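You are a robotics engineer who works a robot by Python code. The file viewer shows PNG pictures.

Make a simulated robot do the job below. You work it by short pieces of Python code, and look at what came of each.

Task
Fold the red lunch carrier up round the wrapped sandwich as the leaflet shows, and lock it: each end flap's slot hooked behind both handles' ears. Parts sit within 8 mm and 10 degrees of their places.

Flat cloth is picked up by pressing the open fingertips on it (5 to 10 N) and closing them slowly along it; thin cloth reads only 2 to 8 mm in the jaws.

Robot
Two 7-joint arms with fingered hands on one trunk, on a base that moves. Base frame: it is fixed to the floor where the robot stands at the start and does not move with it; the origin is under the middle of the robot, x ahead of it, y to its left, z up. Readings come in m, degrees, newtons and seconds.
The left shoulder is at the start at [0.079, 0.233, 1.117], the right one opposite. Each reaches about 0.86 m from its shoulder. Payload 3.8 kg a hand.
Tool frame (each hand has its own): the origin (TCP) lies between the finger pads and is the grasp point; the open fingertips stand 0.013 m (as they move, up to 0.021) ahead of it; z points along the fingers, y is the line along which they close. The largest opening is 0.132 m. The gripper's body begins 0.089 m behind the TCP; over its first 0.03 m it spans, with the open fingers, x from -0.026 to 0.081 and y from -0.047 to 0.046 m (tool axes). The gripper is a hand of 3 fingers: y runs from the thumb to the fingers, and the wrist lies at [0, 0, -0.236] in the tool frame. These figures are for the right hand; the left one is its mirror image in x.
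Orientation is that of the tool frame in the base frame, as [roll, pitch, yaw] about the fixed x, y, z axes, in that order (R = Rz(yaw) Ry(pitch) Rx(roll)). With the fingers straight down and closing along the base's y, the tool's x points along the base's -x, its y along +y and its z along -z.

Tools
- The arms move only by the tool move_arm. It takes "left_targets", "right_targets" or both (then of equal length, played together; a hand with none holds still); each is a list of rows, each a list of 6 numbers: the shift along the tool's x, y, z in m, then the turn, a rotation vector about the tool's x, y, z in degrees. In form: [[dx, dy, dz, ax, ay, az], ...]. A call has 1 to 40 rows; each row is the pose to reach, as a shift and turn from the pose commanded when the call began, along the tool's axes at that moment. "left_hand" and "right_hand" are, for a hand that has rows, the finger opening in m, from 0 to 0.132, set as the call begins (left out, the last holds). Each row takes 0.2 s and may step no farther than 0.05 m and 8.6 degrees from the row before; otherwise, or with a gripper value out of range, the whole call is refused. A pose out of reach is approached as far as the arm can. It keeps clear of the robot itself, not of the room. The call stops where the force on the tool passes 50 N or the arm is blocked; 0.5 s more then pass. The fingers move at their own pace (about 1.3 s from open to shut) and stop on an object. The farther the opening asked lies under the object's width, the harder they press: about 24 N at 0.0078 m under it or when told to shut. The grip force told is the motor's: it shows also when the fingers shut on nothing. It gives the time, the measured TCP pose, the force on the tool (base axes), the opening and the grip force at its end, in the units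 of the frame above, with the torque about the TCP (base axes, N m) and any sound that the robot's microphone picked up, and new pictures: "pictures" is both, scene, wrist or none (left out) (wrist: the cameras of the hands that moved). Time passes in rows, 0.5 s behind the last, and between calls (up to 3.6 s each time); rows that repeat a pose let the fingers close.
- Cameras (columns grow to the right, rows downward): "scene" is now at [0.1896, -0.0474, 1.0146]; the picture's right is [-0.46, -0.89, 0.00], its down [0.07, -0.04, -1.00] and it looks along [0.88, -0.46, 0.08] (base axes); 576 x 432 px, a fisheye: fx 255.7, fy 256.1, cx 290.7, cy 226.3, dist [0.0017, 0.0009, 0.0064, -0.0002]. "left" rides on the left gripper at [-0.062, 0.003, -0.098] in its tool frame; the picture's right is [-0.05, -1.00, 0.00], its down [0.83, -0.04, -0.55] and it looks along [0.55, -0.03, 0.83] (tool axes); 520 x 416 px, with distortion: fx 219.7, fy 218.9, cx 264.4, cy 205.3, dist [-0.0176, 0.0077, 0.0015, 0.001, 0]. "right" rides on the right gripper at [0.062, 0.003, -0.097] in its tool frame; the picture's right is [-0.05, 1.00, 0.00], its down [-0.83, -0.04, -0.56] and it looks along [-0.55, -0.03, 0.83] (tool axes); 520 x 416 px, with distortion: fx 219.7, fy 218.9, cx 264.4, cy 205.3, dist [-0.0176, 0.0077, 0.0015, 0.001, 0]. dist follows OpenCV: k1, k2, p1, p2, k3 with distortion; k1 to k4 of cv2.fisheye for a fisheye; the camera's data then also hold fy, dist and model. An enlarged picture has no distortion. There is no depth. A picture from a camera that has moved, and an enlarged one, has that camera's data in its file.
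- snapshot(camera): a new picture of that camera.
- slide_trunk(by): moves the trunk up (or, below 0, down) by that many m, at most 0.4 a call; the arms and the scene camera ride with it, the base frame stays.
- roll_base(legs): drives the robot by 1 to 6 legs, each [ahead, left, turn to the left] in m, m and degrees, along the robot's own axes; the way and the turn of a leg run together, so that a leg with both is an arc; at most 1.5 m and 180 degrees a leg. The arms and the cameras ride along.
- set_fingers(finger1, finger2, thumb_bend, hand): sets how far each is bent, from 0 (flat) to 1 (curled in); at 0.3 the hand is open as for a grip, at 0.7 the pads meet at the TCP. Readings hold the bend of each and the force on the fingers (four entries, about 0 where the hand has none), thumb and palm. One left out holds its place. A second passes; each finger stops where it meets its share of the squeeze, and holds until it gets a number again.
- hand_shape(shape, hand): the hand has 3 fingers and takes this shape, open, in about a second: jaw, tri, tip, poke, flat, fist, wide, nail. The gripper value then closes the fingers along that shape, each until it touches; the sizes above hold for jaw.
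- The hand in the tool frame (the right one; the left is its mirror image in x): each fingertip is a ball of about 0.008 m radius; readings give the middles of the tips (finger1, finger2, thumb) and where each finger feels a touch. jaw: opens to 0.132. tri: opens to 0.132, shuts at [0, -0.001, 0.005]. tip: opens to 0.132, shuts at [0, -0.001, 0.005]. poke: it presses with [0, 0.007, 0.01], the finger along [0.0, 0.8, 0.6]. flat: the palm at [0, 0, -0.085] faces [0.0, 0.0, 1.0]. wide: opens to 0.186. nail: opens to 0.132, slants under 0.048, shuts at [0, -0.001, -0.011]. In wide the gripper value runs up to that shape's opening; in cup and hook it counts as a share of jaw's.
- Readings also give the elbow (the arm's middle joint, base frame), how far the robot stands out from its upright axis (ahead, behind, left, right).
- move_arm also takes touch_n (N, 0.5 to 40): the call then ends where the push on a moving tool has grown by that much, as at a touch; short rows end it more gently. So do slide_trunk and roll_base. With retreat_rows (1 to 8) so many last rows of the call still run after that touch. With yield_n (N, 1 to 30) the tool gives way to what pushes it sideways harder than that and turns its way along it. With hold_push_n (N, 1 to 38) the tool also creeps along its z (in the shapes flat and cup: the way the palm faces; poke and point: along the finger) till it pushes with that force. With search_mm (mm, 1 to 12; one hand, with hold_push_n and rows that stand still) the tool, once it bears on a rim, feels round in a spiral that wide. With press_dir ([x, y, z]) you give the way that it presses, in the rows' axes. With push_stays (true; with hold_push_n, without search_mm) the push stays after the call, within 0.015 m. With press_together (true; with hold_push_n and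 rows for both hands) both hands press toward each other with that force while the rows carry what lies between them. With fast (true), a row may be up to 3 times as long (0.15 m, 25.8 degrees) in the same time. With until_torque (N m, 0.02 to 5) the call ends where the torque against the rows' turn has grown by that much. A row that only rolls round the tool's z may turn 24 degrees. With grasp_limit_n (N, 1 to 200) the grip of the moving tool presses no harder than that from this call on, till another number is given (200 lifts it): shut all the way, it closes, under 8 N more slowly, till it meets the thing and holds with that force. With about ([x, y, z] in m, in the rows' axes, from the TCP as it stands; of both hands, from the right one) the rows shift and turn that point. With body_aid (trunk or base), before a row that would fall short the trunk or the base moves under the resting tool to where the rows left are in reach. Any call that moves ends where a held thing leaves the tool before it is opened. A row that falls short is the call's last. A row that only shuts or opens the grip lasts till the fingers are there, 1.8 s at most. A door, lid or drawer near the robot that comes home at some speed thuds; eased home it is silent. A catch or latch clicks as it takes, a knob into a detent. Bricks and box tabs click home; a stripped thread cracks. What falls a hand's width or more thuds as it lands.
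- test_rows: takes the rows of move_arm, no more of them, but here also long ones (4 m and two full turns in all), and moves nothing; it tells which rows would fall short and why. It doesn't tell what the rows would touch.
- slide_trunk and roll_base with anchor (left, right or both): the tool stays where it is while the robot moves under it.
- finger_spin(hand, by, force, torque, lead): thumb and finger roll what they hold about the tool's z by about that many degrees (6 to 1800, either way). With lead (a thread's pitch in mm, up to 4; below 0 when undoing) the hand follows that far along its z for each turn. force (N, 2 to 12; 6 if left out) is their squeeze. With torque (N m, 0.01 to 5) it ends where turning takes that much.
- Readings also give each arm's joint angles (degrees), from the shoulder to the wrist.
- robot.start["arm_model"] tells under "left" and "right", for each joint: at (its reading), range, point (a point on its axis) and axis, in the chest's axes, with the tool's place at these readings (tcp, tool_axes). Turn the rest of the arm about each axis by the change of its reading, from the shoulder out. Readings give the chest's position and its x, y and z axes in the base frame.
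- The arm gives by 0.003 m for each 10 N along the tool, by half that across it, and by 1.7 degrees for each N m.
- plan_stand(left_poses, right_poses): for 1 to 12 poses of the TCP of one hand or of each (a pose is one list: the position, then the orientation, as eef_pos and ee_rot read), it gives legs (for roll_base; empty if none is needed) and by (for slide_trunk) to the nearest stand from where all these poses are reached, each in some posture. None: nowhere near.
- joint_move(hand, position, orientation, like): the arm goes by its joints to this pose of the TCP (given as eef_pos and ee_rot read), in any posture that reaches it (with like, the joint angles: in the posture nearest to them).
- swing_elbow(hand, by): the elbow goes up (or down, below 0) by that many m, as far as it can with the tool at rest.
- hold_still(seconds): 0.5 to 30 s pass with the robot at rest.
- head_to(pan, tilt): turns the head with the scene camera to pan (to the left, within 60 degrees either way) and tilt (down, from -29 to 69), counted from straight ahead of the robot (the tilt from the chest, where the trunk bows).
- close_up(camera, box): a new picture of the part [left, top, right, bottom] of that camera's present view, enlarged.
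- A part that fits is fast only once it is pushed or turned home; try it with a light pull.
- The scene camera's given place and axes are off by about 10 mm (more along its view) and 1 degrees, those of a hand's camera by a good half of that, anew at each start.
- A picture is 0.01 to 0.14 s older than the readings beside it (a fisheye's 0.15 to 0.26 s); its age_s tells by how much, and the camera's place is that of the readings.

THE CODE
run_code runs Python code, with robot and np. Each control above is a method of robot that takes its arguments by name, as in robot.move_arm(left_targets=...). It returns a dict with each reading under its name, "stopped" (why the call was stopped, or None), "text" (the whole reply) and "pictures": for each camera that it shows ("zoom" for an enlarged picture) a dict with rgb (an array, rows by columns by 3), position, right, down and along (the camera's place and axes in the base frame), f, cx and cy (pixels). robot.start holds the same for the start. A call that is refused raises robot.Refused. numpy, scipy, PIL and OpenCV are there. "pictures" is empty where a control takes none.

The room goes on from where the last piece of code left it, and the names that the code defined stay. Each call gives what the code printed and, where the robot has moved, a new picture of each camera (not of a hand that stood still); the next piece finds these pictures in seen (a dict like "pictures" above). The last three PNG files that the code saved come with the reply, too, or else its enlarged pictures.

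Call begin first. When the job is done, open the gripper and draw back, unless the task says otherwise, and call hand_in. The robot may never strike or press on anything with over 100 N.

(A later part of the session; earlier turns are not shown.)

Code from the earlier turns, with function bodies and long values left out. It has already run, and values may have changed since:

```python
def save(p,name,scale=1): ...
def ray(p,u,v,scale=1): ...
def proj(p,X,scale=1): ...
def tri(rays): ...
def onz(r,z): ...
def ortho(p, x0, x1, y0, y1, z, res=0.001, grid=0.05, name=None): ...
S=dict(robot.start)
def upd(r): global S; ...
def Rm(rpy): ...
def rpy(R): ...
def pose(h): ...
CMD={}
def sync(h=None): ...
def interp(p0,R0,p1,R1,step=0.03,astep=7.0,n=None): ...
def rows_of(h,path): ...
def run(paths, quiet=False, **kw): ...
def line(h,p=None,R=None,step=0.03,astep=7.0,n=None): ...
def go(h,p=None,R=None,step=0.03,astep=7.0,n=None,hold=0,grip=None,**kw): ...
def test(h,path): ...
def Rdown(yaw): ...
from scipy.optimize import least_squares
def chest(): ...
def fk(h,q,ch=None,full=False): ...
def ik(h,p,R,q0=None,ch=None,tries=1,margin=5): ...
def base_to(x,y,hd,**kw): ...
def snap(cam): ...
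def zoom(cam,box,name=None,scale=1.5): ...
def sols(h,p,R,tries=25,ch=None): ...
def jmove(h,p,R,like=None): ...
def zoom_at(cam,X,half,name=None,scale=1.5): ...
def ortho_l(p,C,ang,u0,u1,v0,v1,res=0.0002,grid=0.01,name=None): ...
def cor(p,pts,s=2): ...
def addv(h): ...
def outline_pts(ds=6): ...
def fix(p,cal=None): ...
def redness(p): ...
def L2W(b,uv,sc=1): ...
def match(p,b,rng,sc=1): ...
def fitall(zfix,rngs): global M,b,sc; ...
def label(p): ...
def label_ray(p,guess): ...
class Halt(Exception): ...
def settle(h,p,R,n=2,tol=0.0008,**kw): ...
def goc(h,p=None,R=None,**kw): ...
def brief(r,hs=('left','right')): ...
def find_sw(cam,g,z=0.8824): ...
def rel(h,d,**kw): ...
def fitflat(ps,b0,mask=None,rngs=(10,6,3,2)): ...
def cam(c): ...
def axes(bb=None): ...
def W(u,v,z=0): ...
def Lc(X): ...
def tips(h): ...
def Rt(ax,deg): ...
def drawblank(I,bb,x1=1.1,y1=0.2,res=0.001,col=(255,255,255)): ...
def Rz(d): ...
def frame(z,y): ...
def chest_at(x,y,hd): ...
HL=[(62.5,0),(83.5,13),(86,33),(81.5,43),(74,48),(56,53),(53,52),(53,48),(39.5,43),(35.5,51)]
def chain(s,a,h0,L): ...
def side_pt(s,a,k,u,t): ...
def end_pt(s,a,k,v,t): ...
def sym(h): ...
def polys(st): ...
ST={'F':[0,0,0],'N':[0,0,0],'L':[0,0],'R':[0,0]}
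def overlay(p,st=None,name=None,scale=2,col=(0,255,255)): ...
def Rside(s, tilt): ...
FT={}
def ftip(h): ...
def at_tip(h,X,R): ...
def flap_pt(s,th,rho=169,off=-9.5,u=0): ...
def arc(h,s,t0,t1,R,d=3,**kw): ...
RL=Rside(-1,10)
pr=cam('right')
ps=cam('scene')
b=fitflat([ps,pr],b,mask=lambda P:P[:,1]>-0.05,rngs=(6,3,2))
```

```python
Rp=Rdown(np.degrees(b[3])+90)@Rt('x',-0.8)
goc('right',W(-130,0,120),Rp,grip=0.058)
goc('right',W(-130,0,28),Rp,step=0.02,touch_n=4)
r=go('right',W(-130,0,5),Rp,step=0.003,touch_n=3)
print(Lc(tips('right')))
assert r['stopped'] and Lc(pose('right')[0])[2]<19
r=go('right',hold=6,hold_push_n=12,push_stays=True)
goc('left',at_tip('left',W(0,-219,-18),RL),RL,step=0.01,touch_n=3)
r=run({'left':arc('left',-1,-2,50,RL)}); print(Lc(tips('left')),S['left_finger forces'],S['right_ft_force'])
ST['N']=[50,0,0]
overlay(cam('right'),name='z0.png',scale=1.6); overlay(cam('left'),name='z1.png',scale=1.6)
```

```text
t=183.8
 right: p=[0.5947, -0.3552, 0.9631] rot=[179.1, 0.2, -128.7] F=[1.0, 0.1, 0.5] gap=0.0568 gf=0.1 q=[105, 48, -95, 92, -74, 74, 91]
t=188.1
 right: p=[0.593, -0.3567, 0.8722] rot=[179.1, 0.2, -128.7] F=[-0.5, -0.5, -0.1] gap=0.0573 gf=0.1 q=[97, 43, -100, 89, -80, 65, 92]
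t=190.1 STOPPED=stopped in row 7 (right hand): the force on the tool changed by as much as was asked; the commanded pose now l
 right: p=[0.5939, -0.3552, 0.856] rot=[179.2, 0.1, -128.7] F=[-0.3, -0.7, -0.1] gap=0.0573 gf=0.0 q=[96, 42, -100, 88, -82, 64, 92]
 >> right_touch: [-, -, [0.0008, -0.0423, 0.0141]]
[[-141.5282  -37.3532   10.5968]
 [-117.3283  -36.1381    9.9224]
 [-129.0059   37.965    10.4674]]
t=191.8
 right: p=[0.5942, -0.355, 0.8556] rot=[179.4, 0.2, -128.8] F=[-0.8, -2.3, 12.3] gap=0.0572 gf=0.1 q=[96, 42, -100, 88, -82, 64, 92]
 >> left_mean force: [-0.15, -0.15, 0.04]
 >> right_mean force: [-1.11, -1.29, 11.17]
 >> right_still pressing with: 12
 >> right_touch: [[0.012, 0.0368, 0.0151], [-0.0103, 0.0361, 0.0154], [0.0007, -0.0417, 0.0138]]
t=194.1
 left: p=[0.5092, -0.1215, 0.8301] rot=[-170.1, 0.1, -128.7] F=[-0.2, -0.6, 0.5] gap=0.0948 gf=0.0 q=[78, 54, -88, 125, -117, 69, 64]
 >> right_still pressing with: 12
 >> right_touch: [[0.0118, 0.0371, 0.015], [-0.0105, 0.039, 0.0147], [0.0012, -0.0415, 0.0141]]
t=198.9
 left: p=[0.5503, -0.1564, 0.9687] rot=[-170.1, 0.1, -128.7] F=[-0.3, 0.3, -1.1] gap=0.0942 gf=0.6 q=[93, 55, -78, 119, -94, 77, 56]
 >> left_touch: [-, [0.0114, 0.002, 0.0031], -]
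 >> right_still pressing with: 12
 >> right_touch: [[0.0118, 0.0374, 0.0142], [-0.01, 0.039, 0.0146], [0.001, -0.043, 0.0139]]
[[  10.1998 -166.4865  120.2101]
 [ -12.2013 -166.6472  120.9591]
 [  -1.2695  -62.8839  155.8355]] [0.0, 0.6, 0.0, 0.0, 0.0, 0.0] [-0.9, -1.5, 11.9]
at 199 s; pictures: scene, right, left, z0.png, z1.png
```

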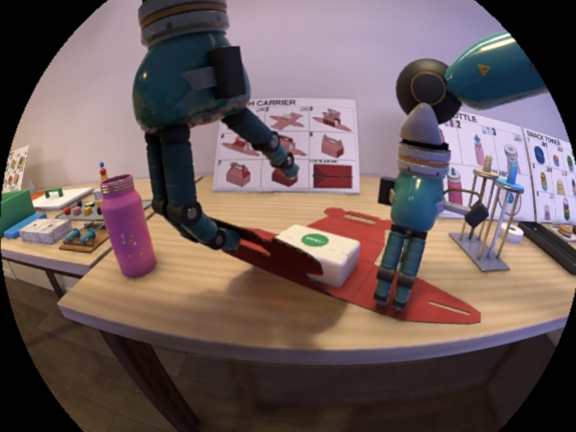

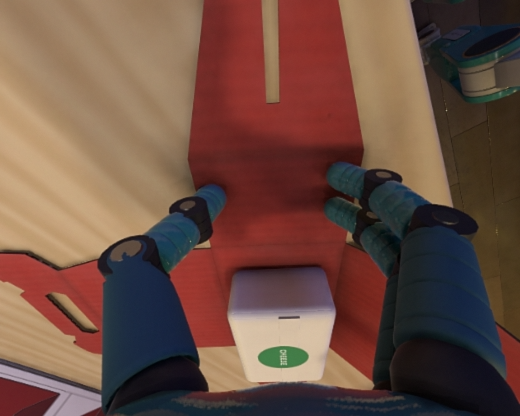

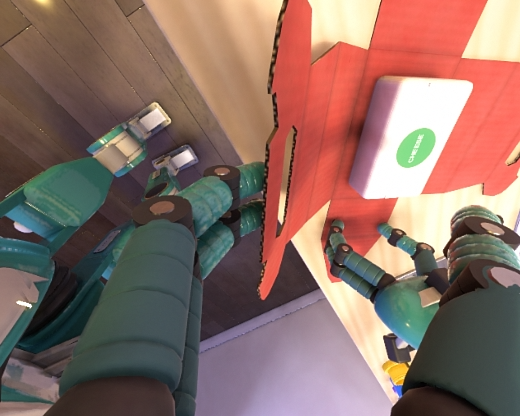

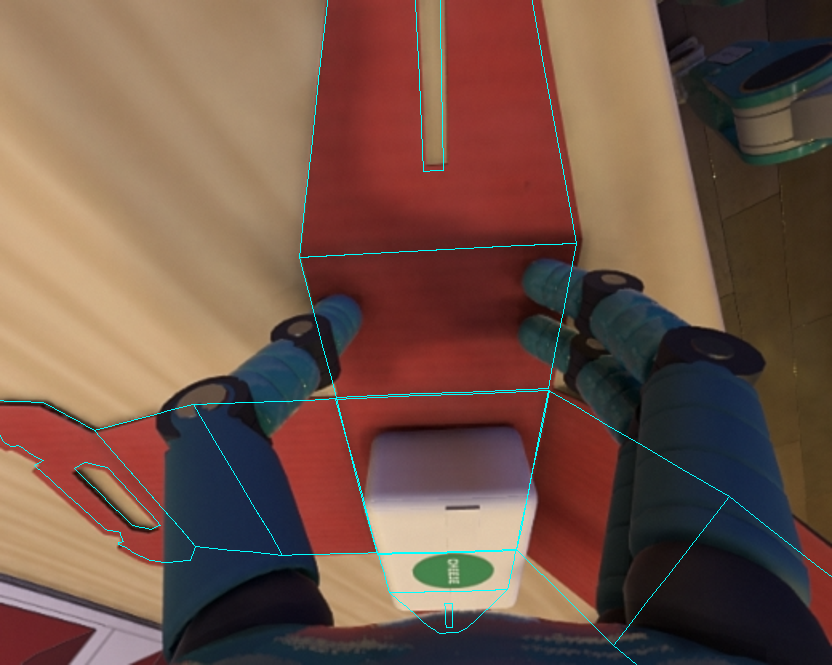

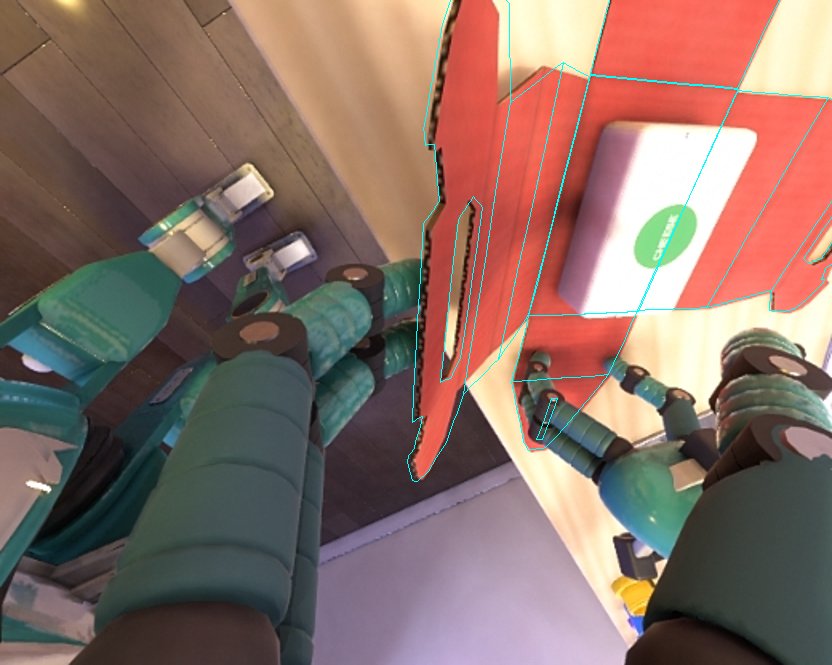

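```python
r=run({'left':arc('left',-1,50,108,RL)}); print(Lc(tips('left')),S['left_finger forces'])
ST['N']=[104,6,0]
A=overlay(cam('right'),scale=1.4); B=overlay(cam('left'),scale=1.4)
save(np.concatenate([np.array(A),np.array(B)],1),'z0.png')
r=run({'left':arc('left',-1,108,66,RL)}); print(Lc(tips('left')),S['left_finger forces'])
ST['N']=[80,0,0]
A=overlay(cam('right'),scale=1.4); B=overlay(cam('left'),scale=1.4)
save(np.concatenate([np.array(A),np.array(B)],1),'z1.png')
```

```text
t=203.4
 left: p=[0.6771, -0.2556, 1.0095] rot=[-170.1, 0.1, -128.7] F=[-0.6, -0.9, 0.3] gap=0.0941 gf=0.1 q=[100, 34, -76, 75, -88, 82, 34]
 >> left_touch: [[-0.0125, 0.0016, 0.0096], -, -]
 >> right_still pressing with: 12
 >> right_touch: [[0.0123, 0.0373, 0.0133], -, [0.0012, -0.0416, 0.0138]]
[[ 11.9935  -4.4699 161.495 ]
 [-12.2073  -4.251  161.7998]
 [  0.324   99.4625 196.9745]] [0.4, 0.1, 0.0, 0.0, 0.1, 0.1]
t=206.7
 left: p=[0.5816, -0.1799, 0.9983] rot=[-169.9, 0.2, -128.6] F=[0.1, 0.3, 0.3] gap=0.0952 gf=0.1 q=[97, 51, -77, 110, -90, 79, 51]
 >> right_still pressing with: 12
 >> right_touch: [[0.0115, 0.0389, 0.0139], [-0.0109, 0.037, 0.014], [0.0006, -0.0421, 0.014]]
[[  12.0851 -127.6148  150.6725]
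 [ -12.7135 -126.0679  150.5536]
 [  -0.0639  -22.4997  186.1121]] [0.0, 0.0, 0.1, 0.0, 0.0, 0.0]
at 207 s; pictures: scene, left, z0.png, z1.png
```

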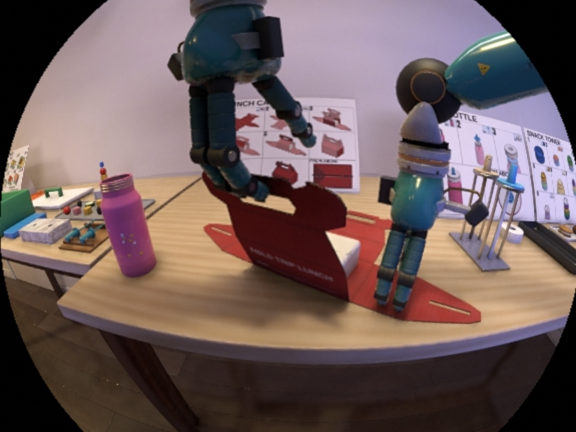

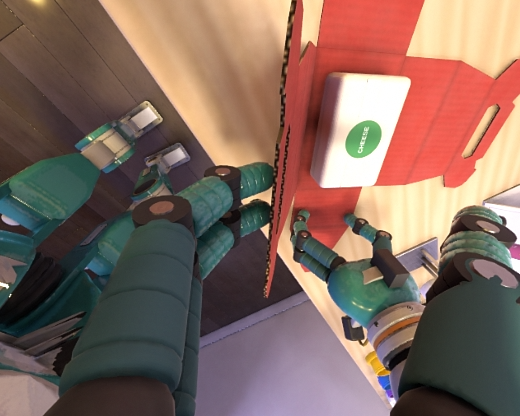

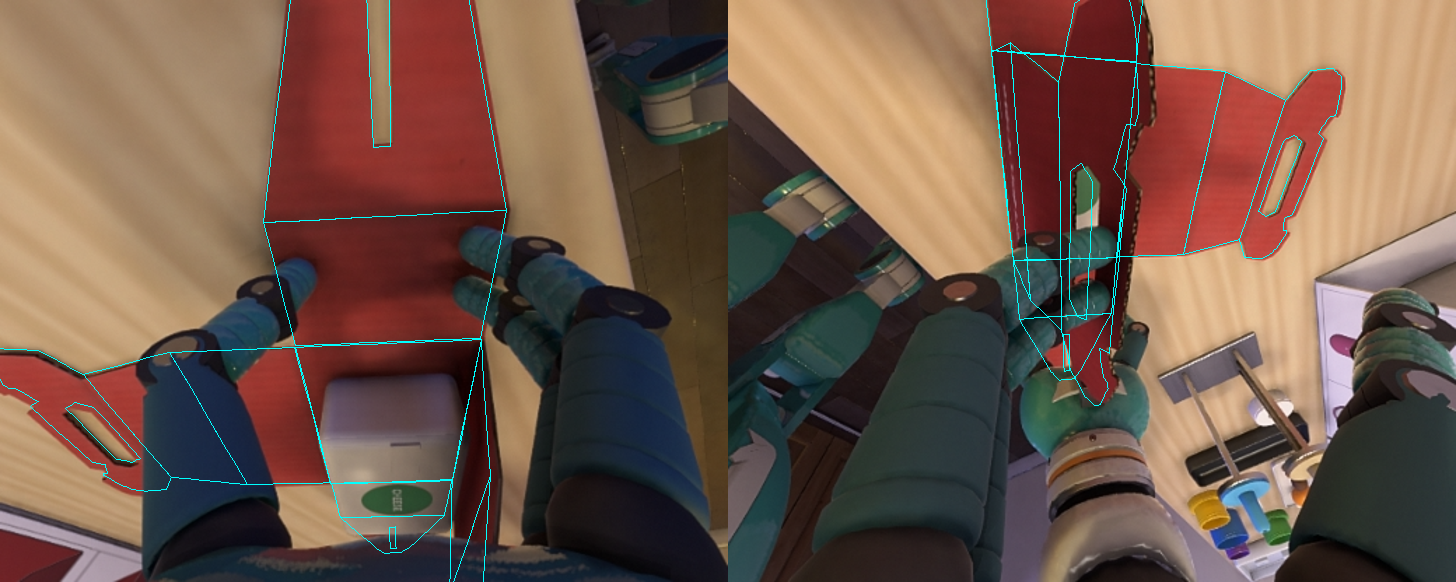

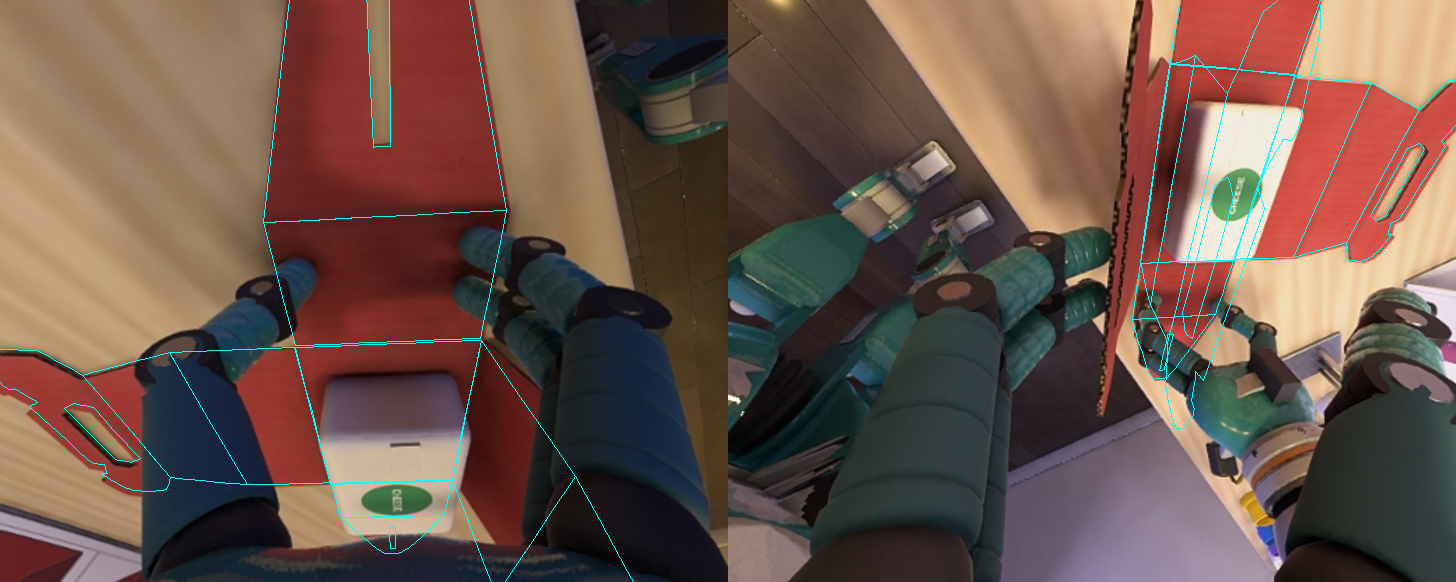

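```python
r=run({'left':arc('left',-1,66,40,RL)})
def side_edge_pts(ds=4):
    out=[]
    for k,pl in ((0,[(78.3,0),(78.3,70)]),(1,[(78.3,0),(62.5,59)]),(2,HL+[(0,51)])):
        for a,c in zip(pl[:-1],pl[1:]):
            a=np.array(a,float);c=np.array(c,float);L=np.linalg.norm(c-a)
            if L<8: continue
            t=(c-a)/L; n=np.array([t[1],-t[0]])
            for s_ in np.arange(2,L-1.5,ds):
                for su in (1,-1): out.append((k,(a+t*s_)*[su,1],t*[su,1],n*[su,1]))
    return out
def pickfit(obs,st,keys,fitb=False,prior=0.02):
    # obs: list of (picture, (px,py), scale, flap key, panel, u, t)
    global b
    x0=np.concatenate([st[k] for k in keys]).astype(float); b0=b.copy()
    if fitb: x0=np.r_[x0,0,0,0]
    def unpack(x):
        global b
        s2=dict(st); i=0
        for k in keys: s2[k]=list(x[i:i+len(st[k])]); i+=len(st[k])
        if fitb: b=b0+np.r_[x[-3]/1000,x[-2]/1000,0,np.radians(x[-1])]
        return s2
    def res(x):
        s2=unpack(x); r=[]
        for p,px,scl,k,j,u,t in obs:
            X=mpt(s2,k,j,u,t); r+=list((proj(fix(p),W(*X),scl)[0]-px)/scl*220/p['f'])
        return np.r_[r,(x-x0)*prior]
    o=least_squares(res,x0,loss='soft_l1'); s2=unpack(o.x); print({k:np.round(s2[k],1) for k in keys},'res',np.abs(o.fun).max().round(1)); return s2
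def mpt(st,k,j,u,t):
    if k=='0': return np.array([u,t,0.])
    return side_pt(1 if k=='F' else -1,st[k],j,u,t) if k in 'FN' else end_pt(1 if k=='L' else -1,st[k],j,u,t)
pl=cam('left'); ps=cam('scene')
ST['N']=[60,0,0]
overlay(pl,name='z0.png',scale=2); zs=zoom_at('scene',W(0,-90,70),110); overlay(zs,name='z1.png',scale=1.6)
```

```text
t=209.0
 left: p=[0.537, -0.144, 0.9479] rot=[-169.9, 0.2, -128.6] F=[0.2, 0.1, 0.0] gap=0.0952 gf=0.1 q=[91, 56, -79, 123, -98, 76, 59]
 >> right_still pressing with: 12
 >> right_touch: [[0.0123, 0.0365, 0.0153], [-0.0103, 0.0387, 0.016], [0.0014, -0.0435, 0.0134]]
at 209 s; pictures: scene, left, z0.png, z1.png
```

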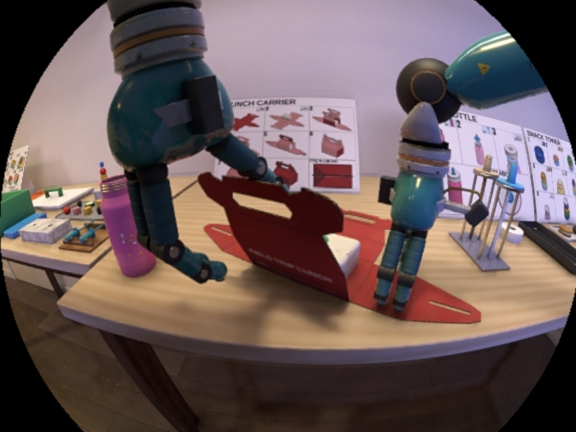

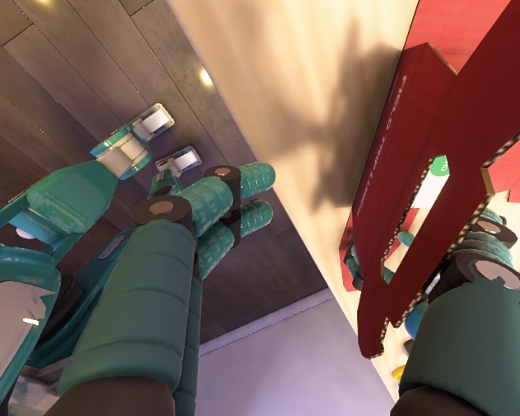

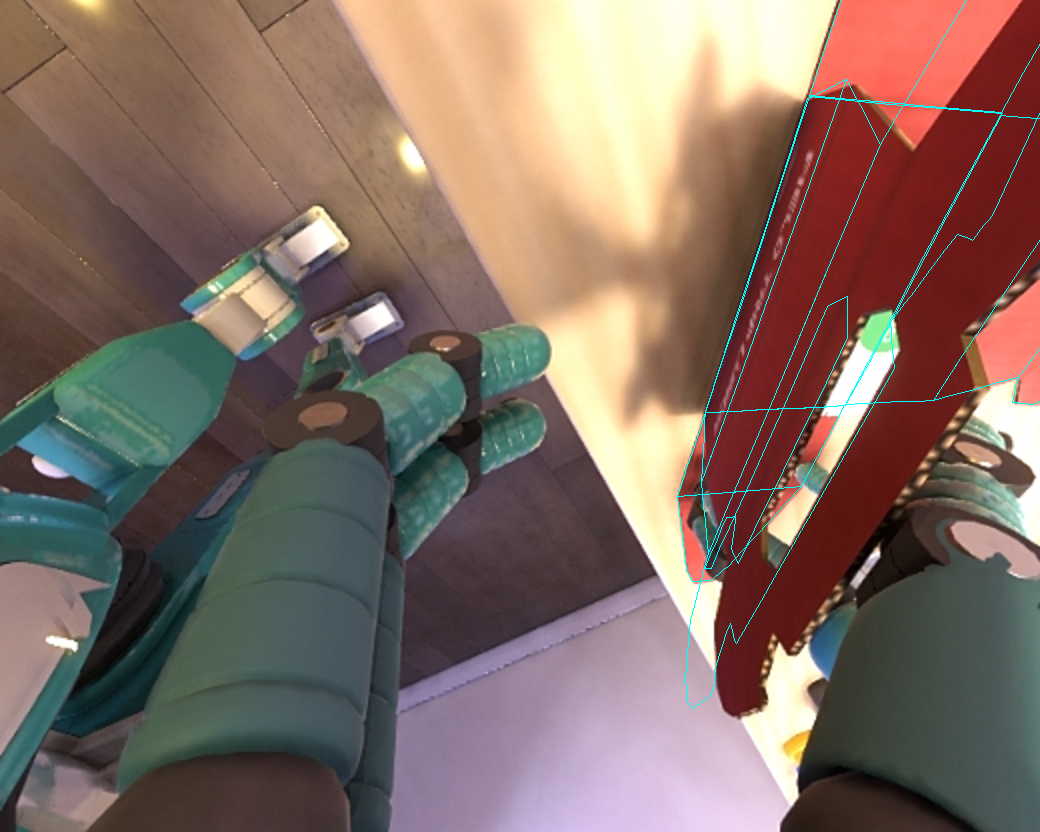

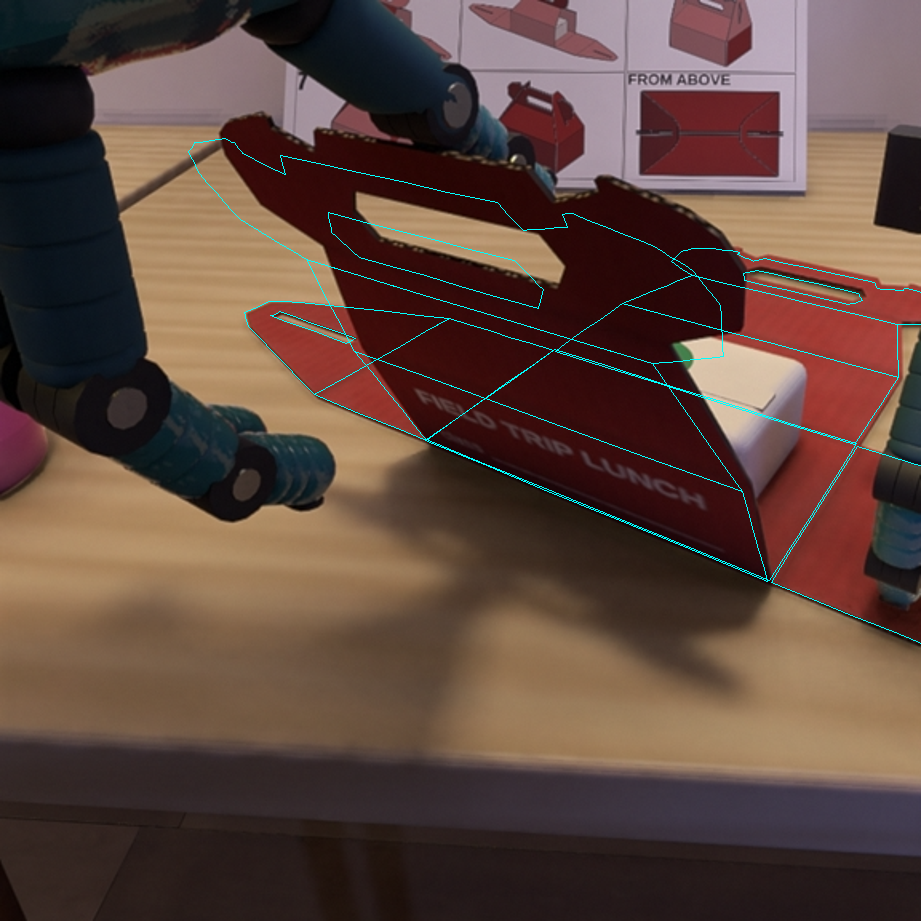

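```python
obs=[(zs,(672,343),1.6,'N',2,-62.5,0),(zs,(325,245),1.6,'N',2,62.5,0),(zs,(532,168),1.6,'N',2,-35.5,51),(zs,(316,131),1.6,'N',2,35.5,51),(zs,(742,332),1.6,'N',2,-83.5,13),
     (pl,(915,150),2,'N',2,62.5,0),(pl,(853,86),2,'N',1,78.3,0),(pl,(793,650),2,'N',2,-35.5,51)]
ST=pickfit(obs,ST,['N'])
def hpose(s,a,u=0,t=44):
    # tool pose pinching handle of flap s (fingers outside, thumb inside)
    return W(*side_pt(s,a,2,u,t)),Rside(s,90-sum(a))
goc('left',at_tip('left',W(0,-165,165),RL),RL,step=0.015)
P,R=hpose(-1,ST['N'],t=95)
goc('left',P,R,step=0.015,astep=4)
r=upd(robot.hand_shape(shape='jaw',hand='left'))
goc('left',grip=0.04,hold=4)
P,R=hpose(-1,ST['N'],t=44)
goc('left',P,R,step=0.012,touch_n=3); settle('left',P,R)
overlay(cam('left'),name='z0.png',scale=1.6)
```

```text
{'N': array([61.2,  3.3,  2.1])} res 5.7
t=210.5
 left: p=[0.5528, -0.1558, 1.013] rot=[-170.0, 0.2, -128.6] F=[0.5, 0.6, 0.6] gap=0.0952 gf=0.2 q=[97, 56, -75, 118, -88, 80, 54]
 >> right_still pressing with: 12
 >> right_touch: [[0.0123, 0.0384, 0.0132], [-0.0103, 0.0385, 0.0138], [-0.0002, -0.0418, 0.0139]]
t=211.8
 left: p=[0.56, -0.1627, 1.0427] rot=[-156.6, 0.0, -128.6] F=[-0.2, -0.1, 1.3] gap=0.0952 gf=0.0 q=[97, 62, -72, 127, -98, 75, 60]
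 >> right_still pressing with: 12
 >> right_touch: [[0.0124, 0.0383, 0.0148], -, [0.001, -0.0434, 0.0133]]
t=215.5
 left: p=[0.5599, -0.1626, 1.0424] rot=[-156.6, 0.0, -128.6] F=[-0.3, 0.2, -0.4] gap=0.0407 gf=0.2 q=[97, 62, -72, 127, -98, 75, 60]
 >> left_mean force: [0.17, -0.07, 0.03]
 >> right_mean force: [-0.42, -1.11, 11.62]
 >> right_still pressing with: 12
 >> right_touch: [[0.0113, 0.0382, 0.0155], -, [0.0013, -0.0435, 0.0137]]
t=218.0
 left: p=[0.5756, -0.1771, 0.9949] rot=[-156.7, 0.0, -128.6] F=[-0.5, -0.3, 0.6] gap=0.0407 gf=0.2 q=[93, 58, -77, 124, -105, 72, 61]
 >> right_still pressing with: 12
 >> right_touch: [[0.0118, 0.0378, 0.0148], -, [0.001, -0.0436, 0.0136]]
settled left [ 0.9629 -0.5203 -1.7411]
at 219 s; pictures: scene, left, z0.png
```

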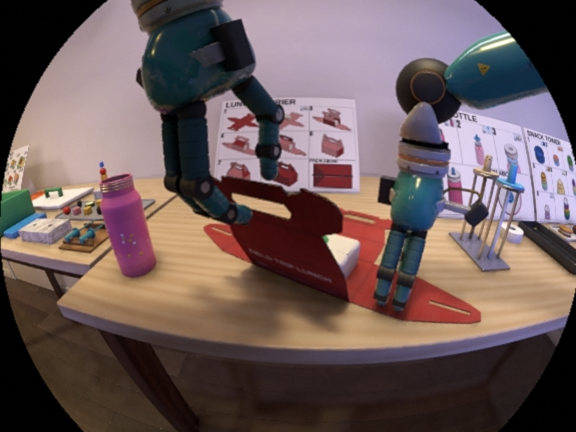

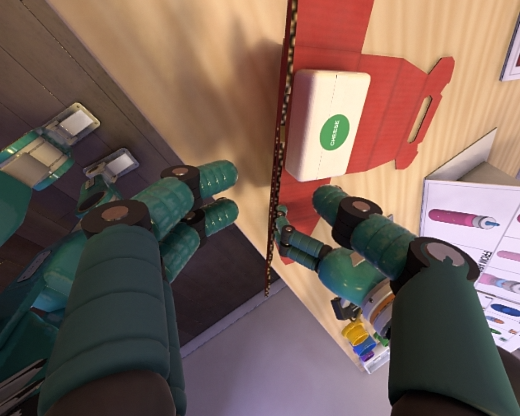

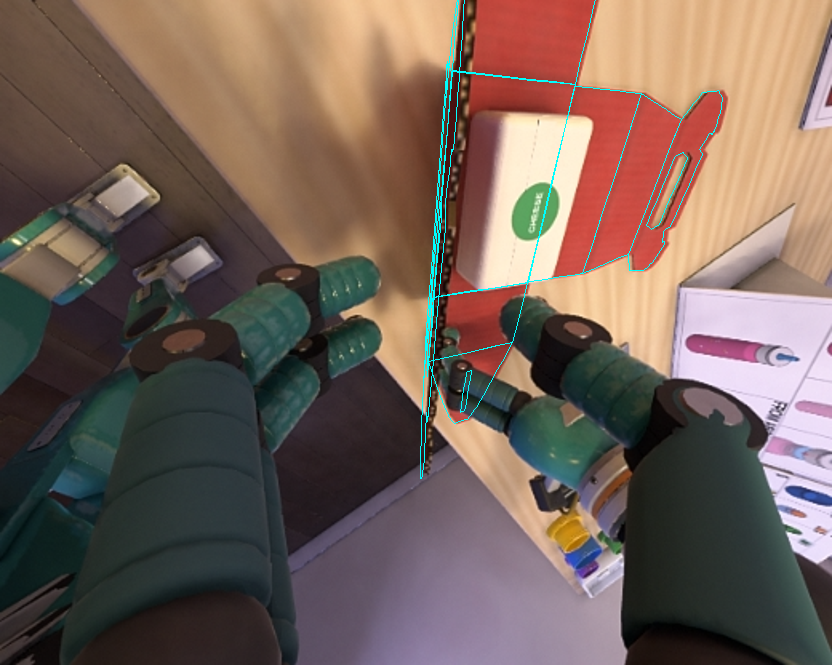

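```python
r=go('left',hold=5,grip=0.0,grasp_limit_n=20); print(S['left_fingertips'],S['left_finger forces'])
sync('right'); rel('right',[0,0,0.03],step=0.01)
goc('right',[0.58,-0.40,1.08],Rdown(75))
def move_blank(h,c1,a1,step=0.006,astep=1.5,dz=0,**kw):
    global b
    p0,R0=CMD[h]; c0=b[:3].copy(); c1=np.r_[c1,c0[2]+dz]; da=a1-np.degrees(b[3])
    n=int(max(np.linalg.norm(c1-c0)/step,abs(da)/astep,1))+1
    path=[(c0+(c1-c0)*t+Rz(da*t)@(p0-c0),Rz(da*t)@R0) for t in np.arange(1,n+1)/n]
    t=robot.test_rows(**{h+'_targets':rows_of(h,path[:40])})['text']
    if 'every row is in reach' not in t: raise Halt('NOT MOVED: '+t)
    r=run({h:path},**kw)
    if r['stopped']: raise Halt('stopped')
    b=np.r_[c1[:2],b[2],np.radians(a1)]
move_blank('left',[0.655,-0.215],-70)
pr=cam('right'); ps=cam('scene'); pl=cam('left')
b=fitflat([ps,pr,pl],b,mask=lambda P:P[:,1]>-0.051)
A=overlay(pr,scale=1.4); B=overlay(pl,scale=1.4)
save(np.concatenate([np.array(A),np.array(B)],1),'z1.png')
```

```text
t=222.3
 left: p=[0.5769, -0.176, 0.9932] rot=[-156.7, 0.0, -128.6] F=[0.2, -0.4, -0.4] gap=0.0 gf=20.4 q=[93, 58, -77, 124, -105, 71, 61]
 >> left_mean force: [0.04, -0.15, 0.11]
 >> left_touch: [[-0.0125, 0.001, 0.004], [0.0124, -0.0005, 0.0052], [-0.0004, -0.0019, 0.005]]
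 >> right_mean force: [-0.57, -1.08, 11.64]
 >> right_still pressing with: 12
 >> right_touch: [[0.0128, 0.038, 0.0144], [-0.01, 0.039, 0.0137], [0.001, -0.0412, 0.0137]]
[[-0.0123, 0.0069, 0.0042], [0.012, 0.0052, 0.0051], [0.0001, -0.007, 0.0025]] [7.9, 10.4, 0.0, 0.0, 18.2, 0.0]
t=224.1
 right: p=[0.5942, -0.3562, 0.878] rot=[179.1, 0.1, -128.6] F=[-0.7, 0.8, -0.4] gap=0.0576 gf=0.1 q=[98, 43, -99, 89, -80, 66, 92]
 >> left_touch: [[-0.012, 0.0009, 0.0034], [0.0122, 0.0006, 0.0046], [-0.0001, -0.0013, 0.0032]]
t=226.1
 right: p=[0.5787, -0.4021, 1.0747] rot=[179.6, 0.2, -105.0] F=[-0.5, -0.2, 0.5] gap=0.0576 gf=0.1 q=[112, 58, -90, 94, -68, 85, 62]
 >> left_touch: [[-0.0112, 0.0009, 0.0041], [0.0106, 0.0003, 0.0047], [0.0003, -0.0009, 0.0036]]
t=231.2
 left: p=[0.6119, -0.0968, 0.9934] rot=[-156.5, 0.2, -159.7] F=[-0.2, -1.1, -0.4] gap=0.0 gf=20.3 q=[85, 74, -72, 116, -85, 61, 1]
 >> left_touch: [[-0.0126, 0.0014, 0.0039], [0.0107, 0.0001, 0.0042], [-0.0004, -0.0014, 0.0035]]
blank [ 0.6641 -0.2108  0.841 ] -65.16 n 422 med 0.48
at 231 s; pictures: scene, right, left, z1.png
```

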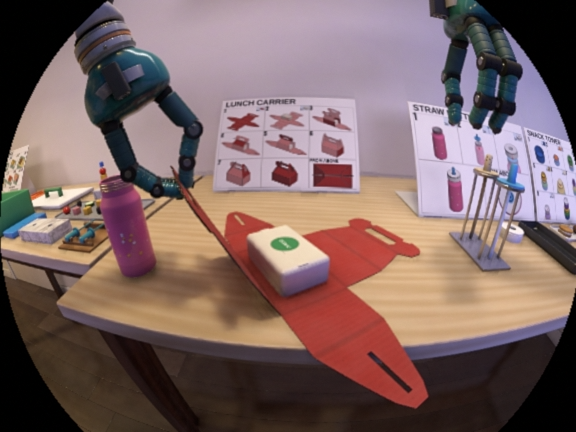

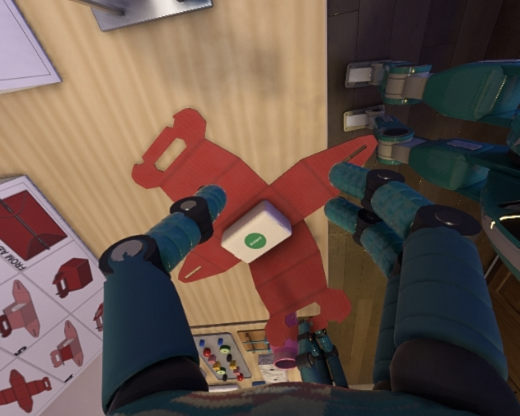

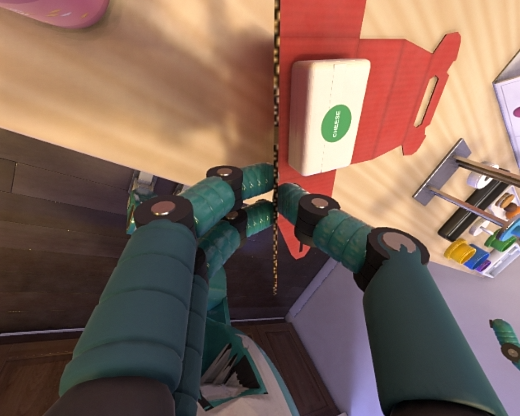

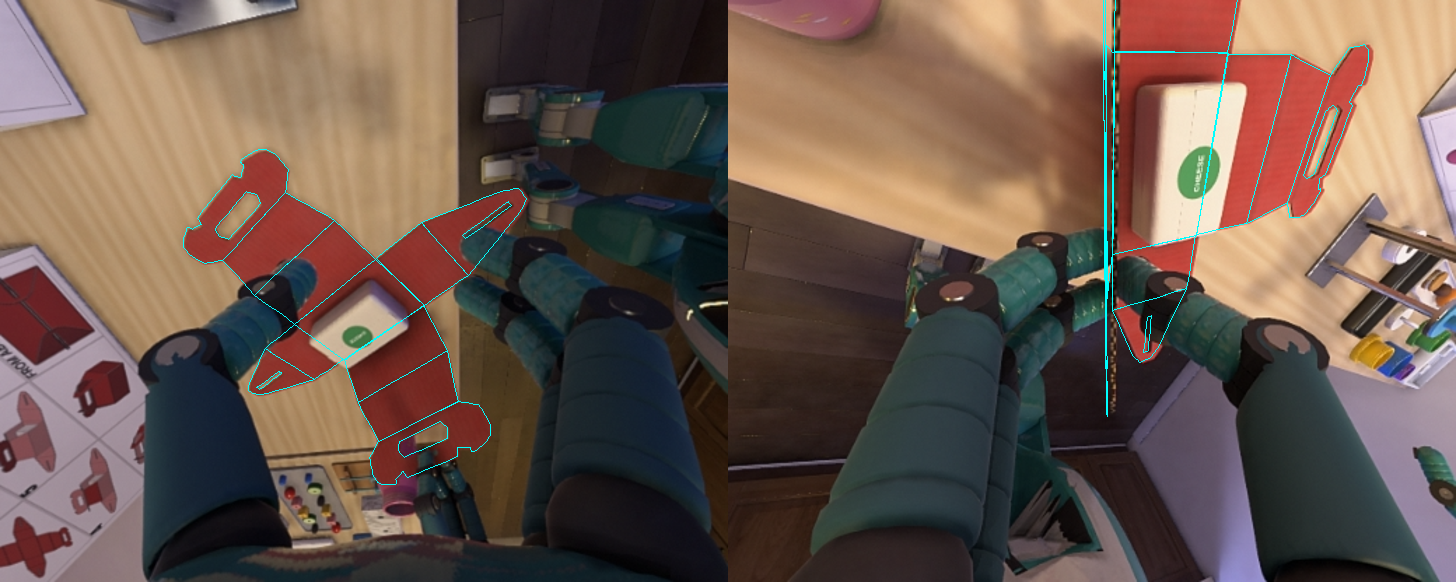

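```python
goc('right',[0.56,-0.42,1.12],Rdown(75))
r=base_to(0.195,-0.29,-6,anchor='left')
r=upd(robot.head_to(pan=10,tilt=25))
pr=cam('right'); ps=cam('scene'); pl=cam('left')
b=fitflat([ps,pr,pl],b,mask=lambda P:P[:,1]>-0.051)
print(Lc(pose('left')[0]),side_pt(-1,ST['N'],2,0,44))
def fold_path(h,s,a0,a1,u=0,t=44,da=3.0):
    a0=np.array(a0,float); a1=np.array(a1,float)
    n=int(np.ceil(max(np.abs(a1-a0).max(),abs(sum(a1-a0)))/da))
    return [hpose(s,a0+(a1-a0)*k,u,t) for k in np.arange(1,n+1)/n]
for a in ([90,30,-20],[95,56,-50],[100,78,-62]):
    P,R=hpose(-1,a); e,q=ik('left',P,R)[0]; print(a,Lc(P).round(0),round(e,2),q.round(0))
```

```text
t=232.7
 right: p=[0.5605, -0.4228, 1.1132] rot=[179.6, 0.1, -105.0] F=[0.1, 0.0, -0.2] gap=0.0576 gf=0.0 q=[115, 63, -88, 95, -65, 90, 60]
 >> left_touch: [[-0.0121, 0.0026, 0.0043], [0.0108, 0.0, 0.005], [-0.0001, -0.0008, 0.0038]]
t=236.8
 left: p=[0.6111, -0.097, 0.9956] rot=[-156.6, 0.3, -160.1] F=[0.1, 0.1, 0.7] gap=0.0 gf=19.5 q=[78, 92, -71, 125, -77, 58, -15]
 right: p=[0.6294, -0.5125, 1.1148] rot=[179.6, 0.1, -101.3] F=[0.7, 0.0, -0.5] gap=0.0576 gf=0.1 q=[115, 62, -88, 95, -65, 90, 60]
 >> left_touch: [[-0.0126, 0.0003, 0.0043], [0.0115, 0.0, 0.0044], [0.0006, -0.0011, 0.0038]]
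[0.1953, -0.2944, -6.1] [0.53, 0.28, 0.606, 0.477] [0.1751, -0.2897, 1.1849]
blank [ 0.6618 -0.2098  0.841 ] -65.75 n 389 med 0.48
[   0.1011 -123.7005  154.7   ] [   0.     -126.5703  154.2411]
[90, 30, -20] [ -0. -13. 164.] 0.0 [101.  50. -84.  94. -77.  93.   4.]
[95, 56, -50] [  0.  16. 141.] 0.0 [100.  43. -85.  87. -79.  92.   4.]
[100, 78, -62] [  0.  40. 110.] 0.0 [100.  25. -90.  64. -79. 103.  -2.]
at 238 s; pictures: scene, right
```

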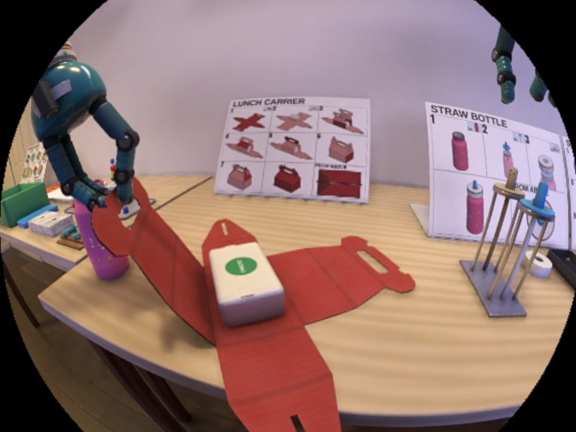

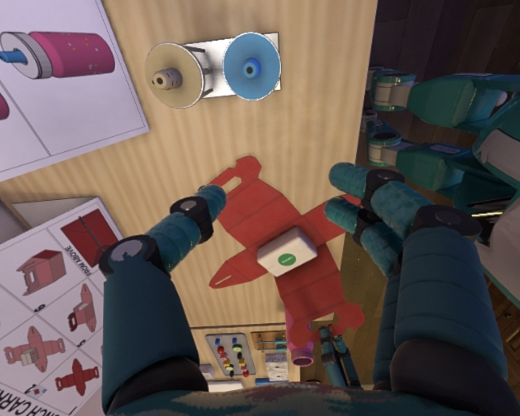

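```python
def show(name='z0.png',X=None,half=130,st=None):
    zs=zoom_at('scene',W(-30,0,70) if X is None else X,half); overlay(zs,st,name=name,scale=1.6); return zs
r=run({'left':fold_path('left',-1,ST['N'],[76,22,-12])+fold_path('left',-1,[76,22,-12],[90,52,-48])})
ST['N']=[90,52,-48]
b=fitflat([cam('scene'),cam('right')],b,mask=lambda P:P[:,1]>-0.051)
zs=show()
```

```text
t=242.1
 left: p=[0.6647, -0.2115, 0.9954] rot=[176.6, 0.4, -155.6] F=[2.7, -1.1, 8.3] gap=0.0 gf=20.0 q=[96, 51, -78, 96, -82, 90, 6]
 >> left_touch: [[-0.0122, 0.0009, 0.0043], [0.0115, -0.0011, 0.0035], [-0.0004, -0.0023, 0.0037]]
blank [ 0.661  -0.2072  0.841 ] -61.53 n 273 med 0.29
at 242 s; pictures: scene, left, z0.png
```

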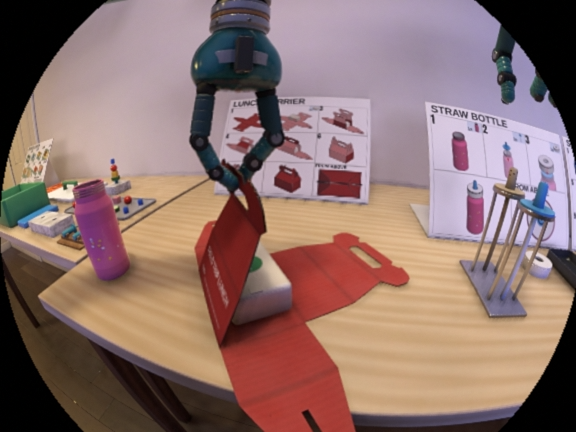

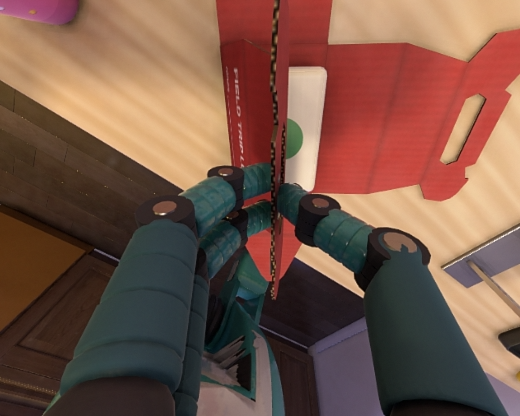

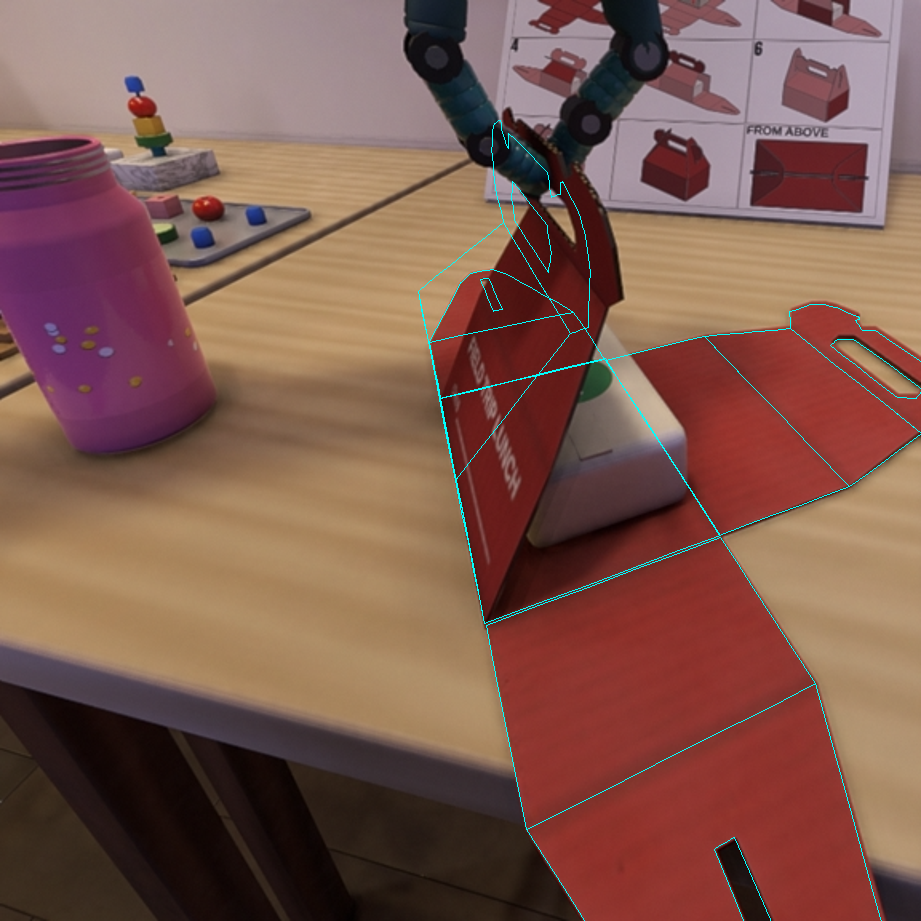

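```python
sync('left'); print(Lc(pose('left')[0]))
P,R=hpose(-1,[104,3,-18])
goc('left',P,R,step=0.005,astep=2)
r=run({'left':fold_path('left',-1,[104,3,-18],[76,2,-6])})
r=go('left',hold=4,grip=0.04)
pr=cam('right'); ps=cam('scene'); pl=cam('left')
b=fitflat([ps,pr,pl],b,mask=lambda P:P[:,1]>-0.051)
print('sandwich',Lc(tri([label_ray(pl,W(0,0,43))[0],label_ray(ps,W(0,0,43))[0],label_ray(pr,W(0,0,43))[0]])[0]))
ST['N']=[76,2,-6]
zs=show(X=W(-30,-30,70))
ortho_l(fix(pl),np.r_[b[:2],0.884],np.degrees(b[3]),-0.09,0.09,-0.06,0.06,res=0.0003,name='z1.png')
```

```text
[  1.1791   5.5527 154.4   ]
t=243.9
 left: p=[0.6502, -0.1894, 1.005] rot=[-179.6, -0.2, -151.7] F=[0.3, 0.4, 1.7] gap=0.0 gf=20.5 q=[94, 58, -75, 104, -81, 87, 10]
 >> left_touch: [[-0.0118, 0.0013, 0.0041], [0.0109, -0.0001, 0.0053], [-0.0002, -0.002, 0.0042]]
t=246.3
 left: p=[0.6138, -0.1222, 1.0051] rot=[-162.4, -0.4, -151.7] F=[-0.7, 0.5, 2.0] gap=0.0 gf=20.0 q=[83, 84, -70, 125, -82, 67, 4]
 >> left_touch: [[-0.0117, 0.0007, 0.0043], [0.0112, 0.0001, 0.005], [-0.0003, -0.0026, 0.0037]]
t=249.1
 left: p=[0.6141, -0.1204, 1.0029] rot=[-162.5, -0.3, -151.4] F=[-0.7, -0.5, 0.0] gap=0.0394 gf=0.1 q=[83, 84, -70, 125, -83, 67, 4]
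 >> left_mean force: [-0.15, 0.13, 0.34]
 >> right_mean force: [-0.27, -0.08, 0.12]
blank [ 0.6588 -0.2043  0.841 ] -60.36 n 405 med 0.37
sandwich [ 2.6616 10.6239 42.6012]
at 249 s; pictures: scene, left, z0.png, z1.png
```

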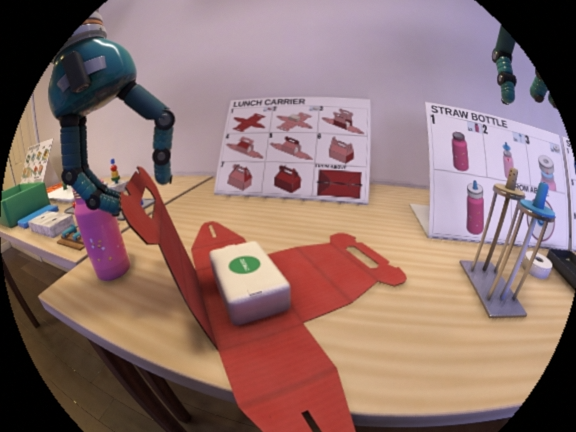

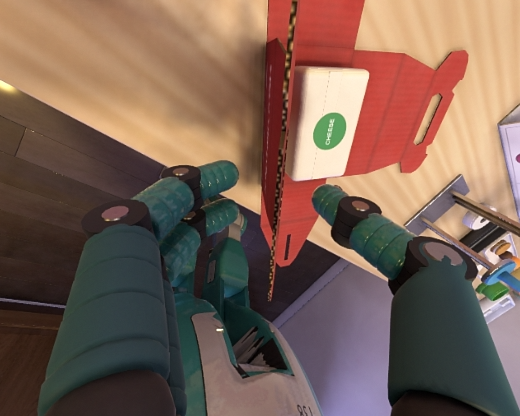

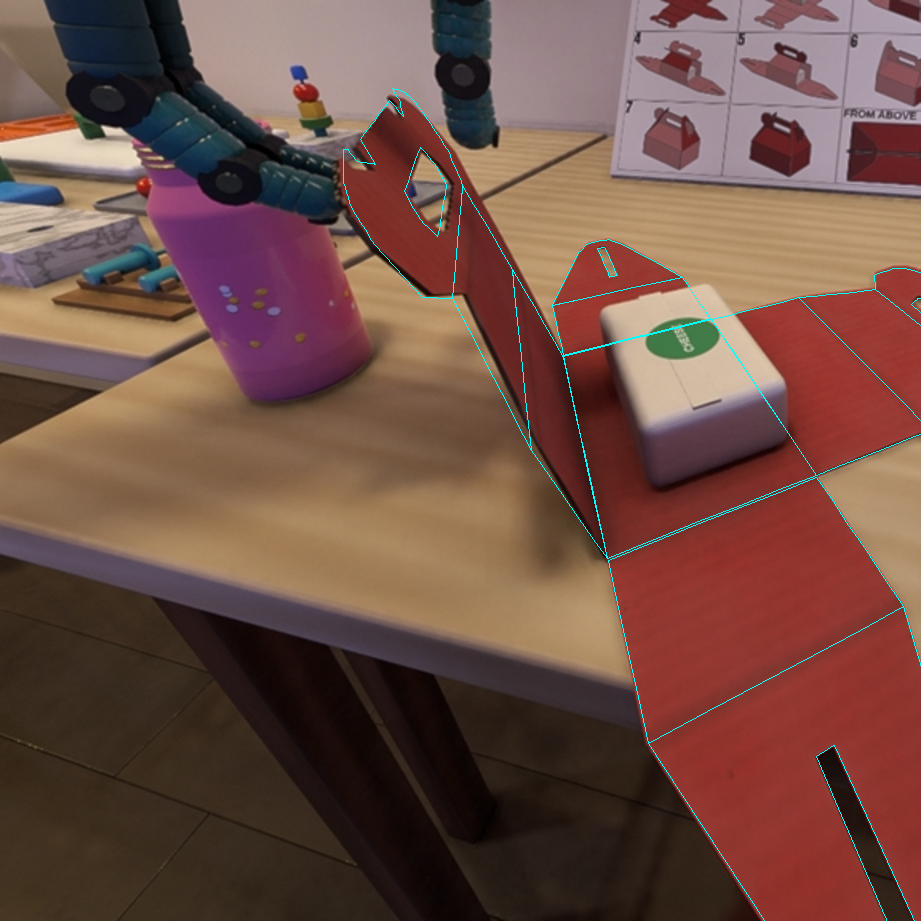

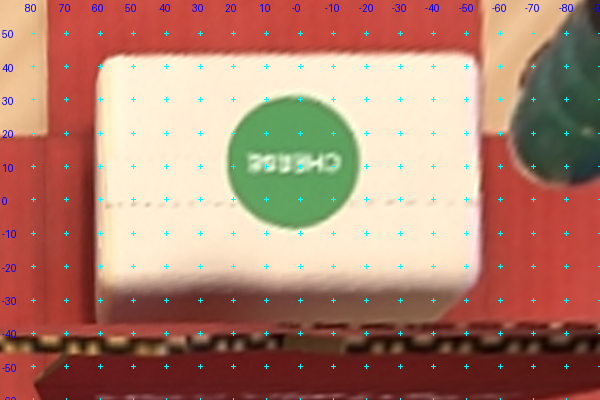

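```python
ST['N']=[78,1,-10]
P,R=hpose(-1,ST['N'],t=43)
goc('left',P,R,step=0.01); settle('left',P,R)
r=go('left',hold=4,grip=0.0,grasp_limit_n=30)
def fold_path(h,s,a0,a1,u=0,t=43,da=3.0,e0=0,e1=0,fs=None):
    a0=np.array(a0,float); a1=np.array(a1,float)
    n=int(np.ceil(max(np.abs(a1-a0).max(),abs(sum(a1-a0)+e1-e0))/da)); out=[]
    for k in np.arange(1,n+1)/n:
        a=a0+(a1-a0)*k; P,R=hpose(s,a,u,t); out.append((P,Rside(s,90-sum(a)-(e0+(e1-e0)*k))))
    return out
path=fold_path('left',-1,ST['N'],[84,20,10],e1=8)
test('left',path)
r=run({'left':path}); print(S['left_moment'])
ST['N']=[84,20,10]
b=fitflat([cam('scene'),cam('right')],b,mask=lambda P:P[:,1]>-0.051)
zs=show()
```

```text
t=249.7
 left: p=[0.612, -0.1214, 1.0025] rot=[-159.7, -0.4, -150.4] F=[0.6, 0.7, -1.3] gap=0.0394 gf=0.0 q=[81, 86, -69, 127, -83, 63, 5]
settled left [ 0.4484 -1.2542  0.6197]
t=253.3
 left: p=[0.614, -0.1262, 1.0072] rot=[-158.9, 0.0, -150.5] F=[0.0, -0.4, 1.0] gap=0.0 gf=24.0 q=[81, 86, -69, 127, -84, 63, 5]
 >> left_mean force: [-0.03, -0.2, -0.18]
 >> left_touch: [[-0.0122, 0.0011, 0.0056], [0.0102, 0.0002, 0.0038], [-0.0004, -0.0005, 0.0044]]
 >> right_mean force: [-0.12, -0.09, -0.02]
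every row is in reach
left fingertips at the last pose, as now bent (base frame): [[0.65, -0.166, 1.001], [0.629, -0.178, 1.001], [0.646, -0.182, 0.995]]
t=257.3
 left: p=[0.6446, -0.1795, 1.0023] rot=[147.4, -0.2, -150.2] F=[2.7, 0.2, 5.2] gap=0.0 gf=24.4 q=[106, 37, -96, 78, -69, 107, 4]
 >> left_touch: [[-0.0113, 0.0024, 0.0037], [0.0122, 0.0019, 0.0031], [-0.0004, -0.0006, 0.0039]]
[0.01, -0.01, 0.04]
blank [ 0.6585 -0.2039  0.841 ] -60.29 n 256 med 0.27
at 257 s; pictures: scene, left, z0.png
```

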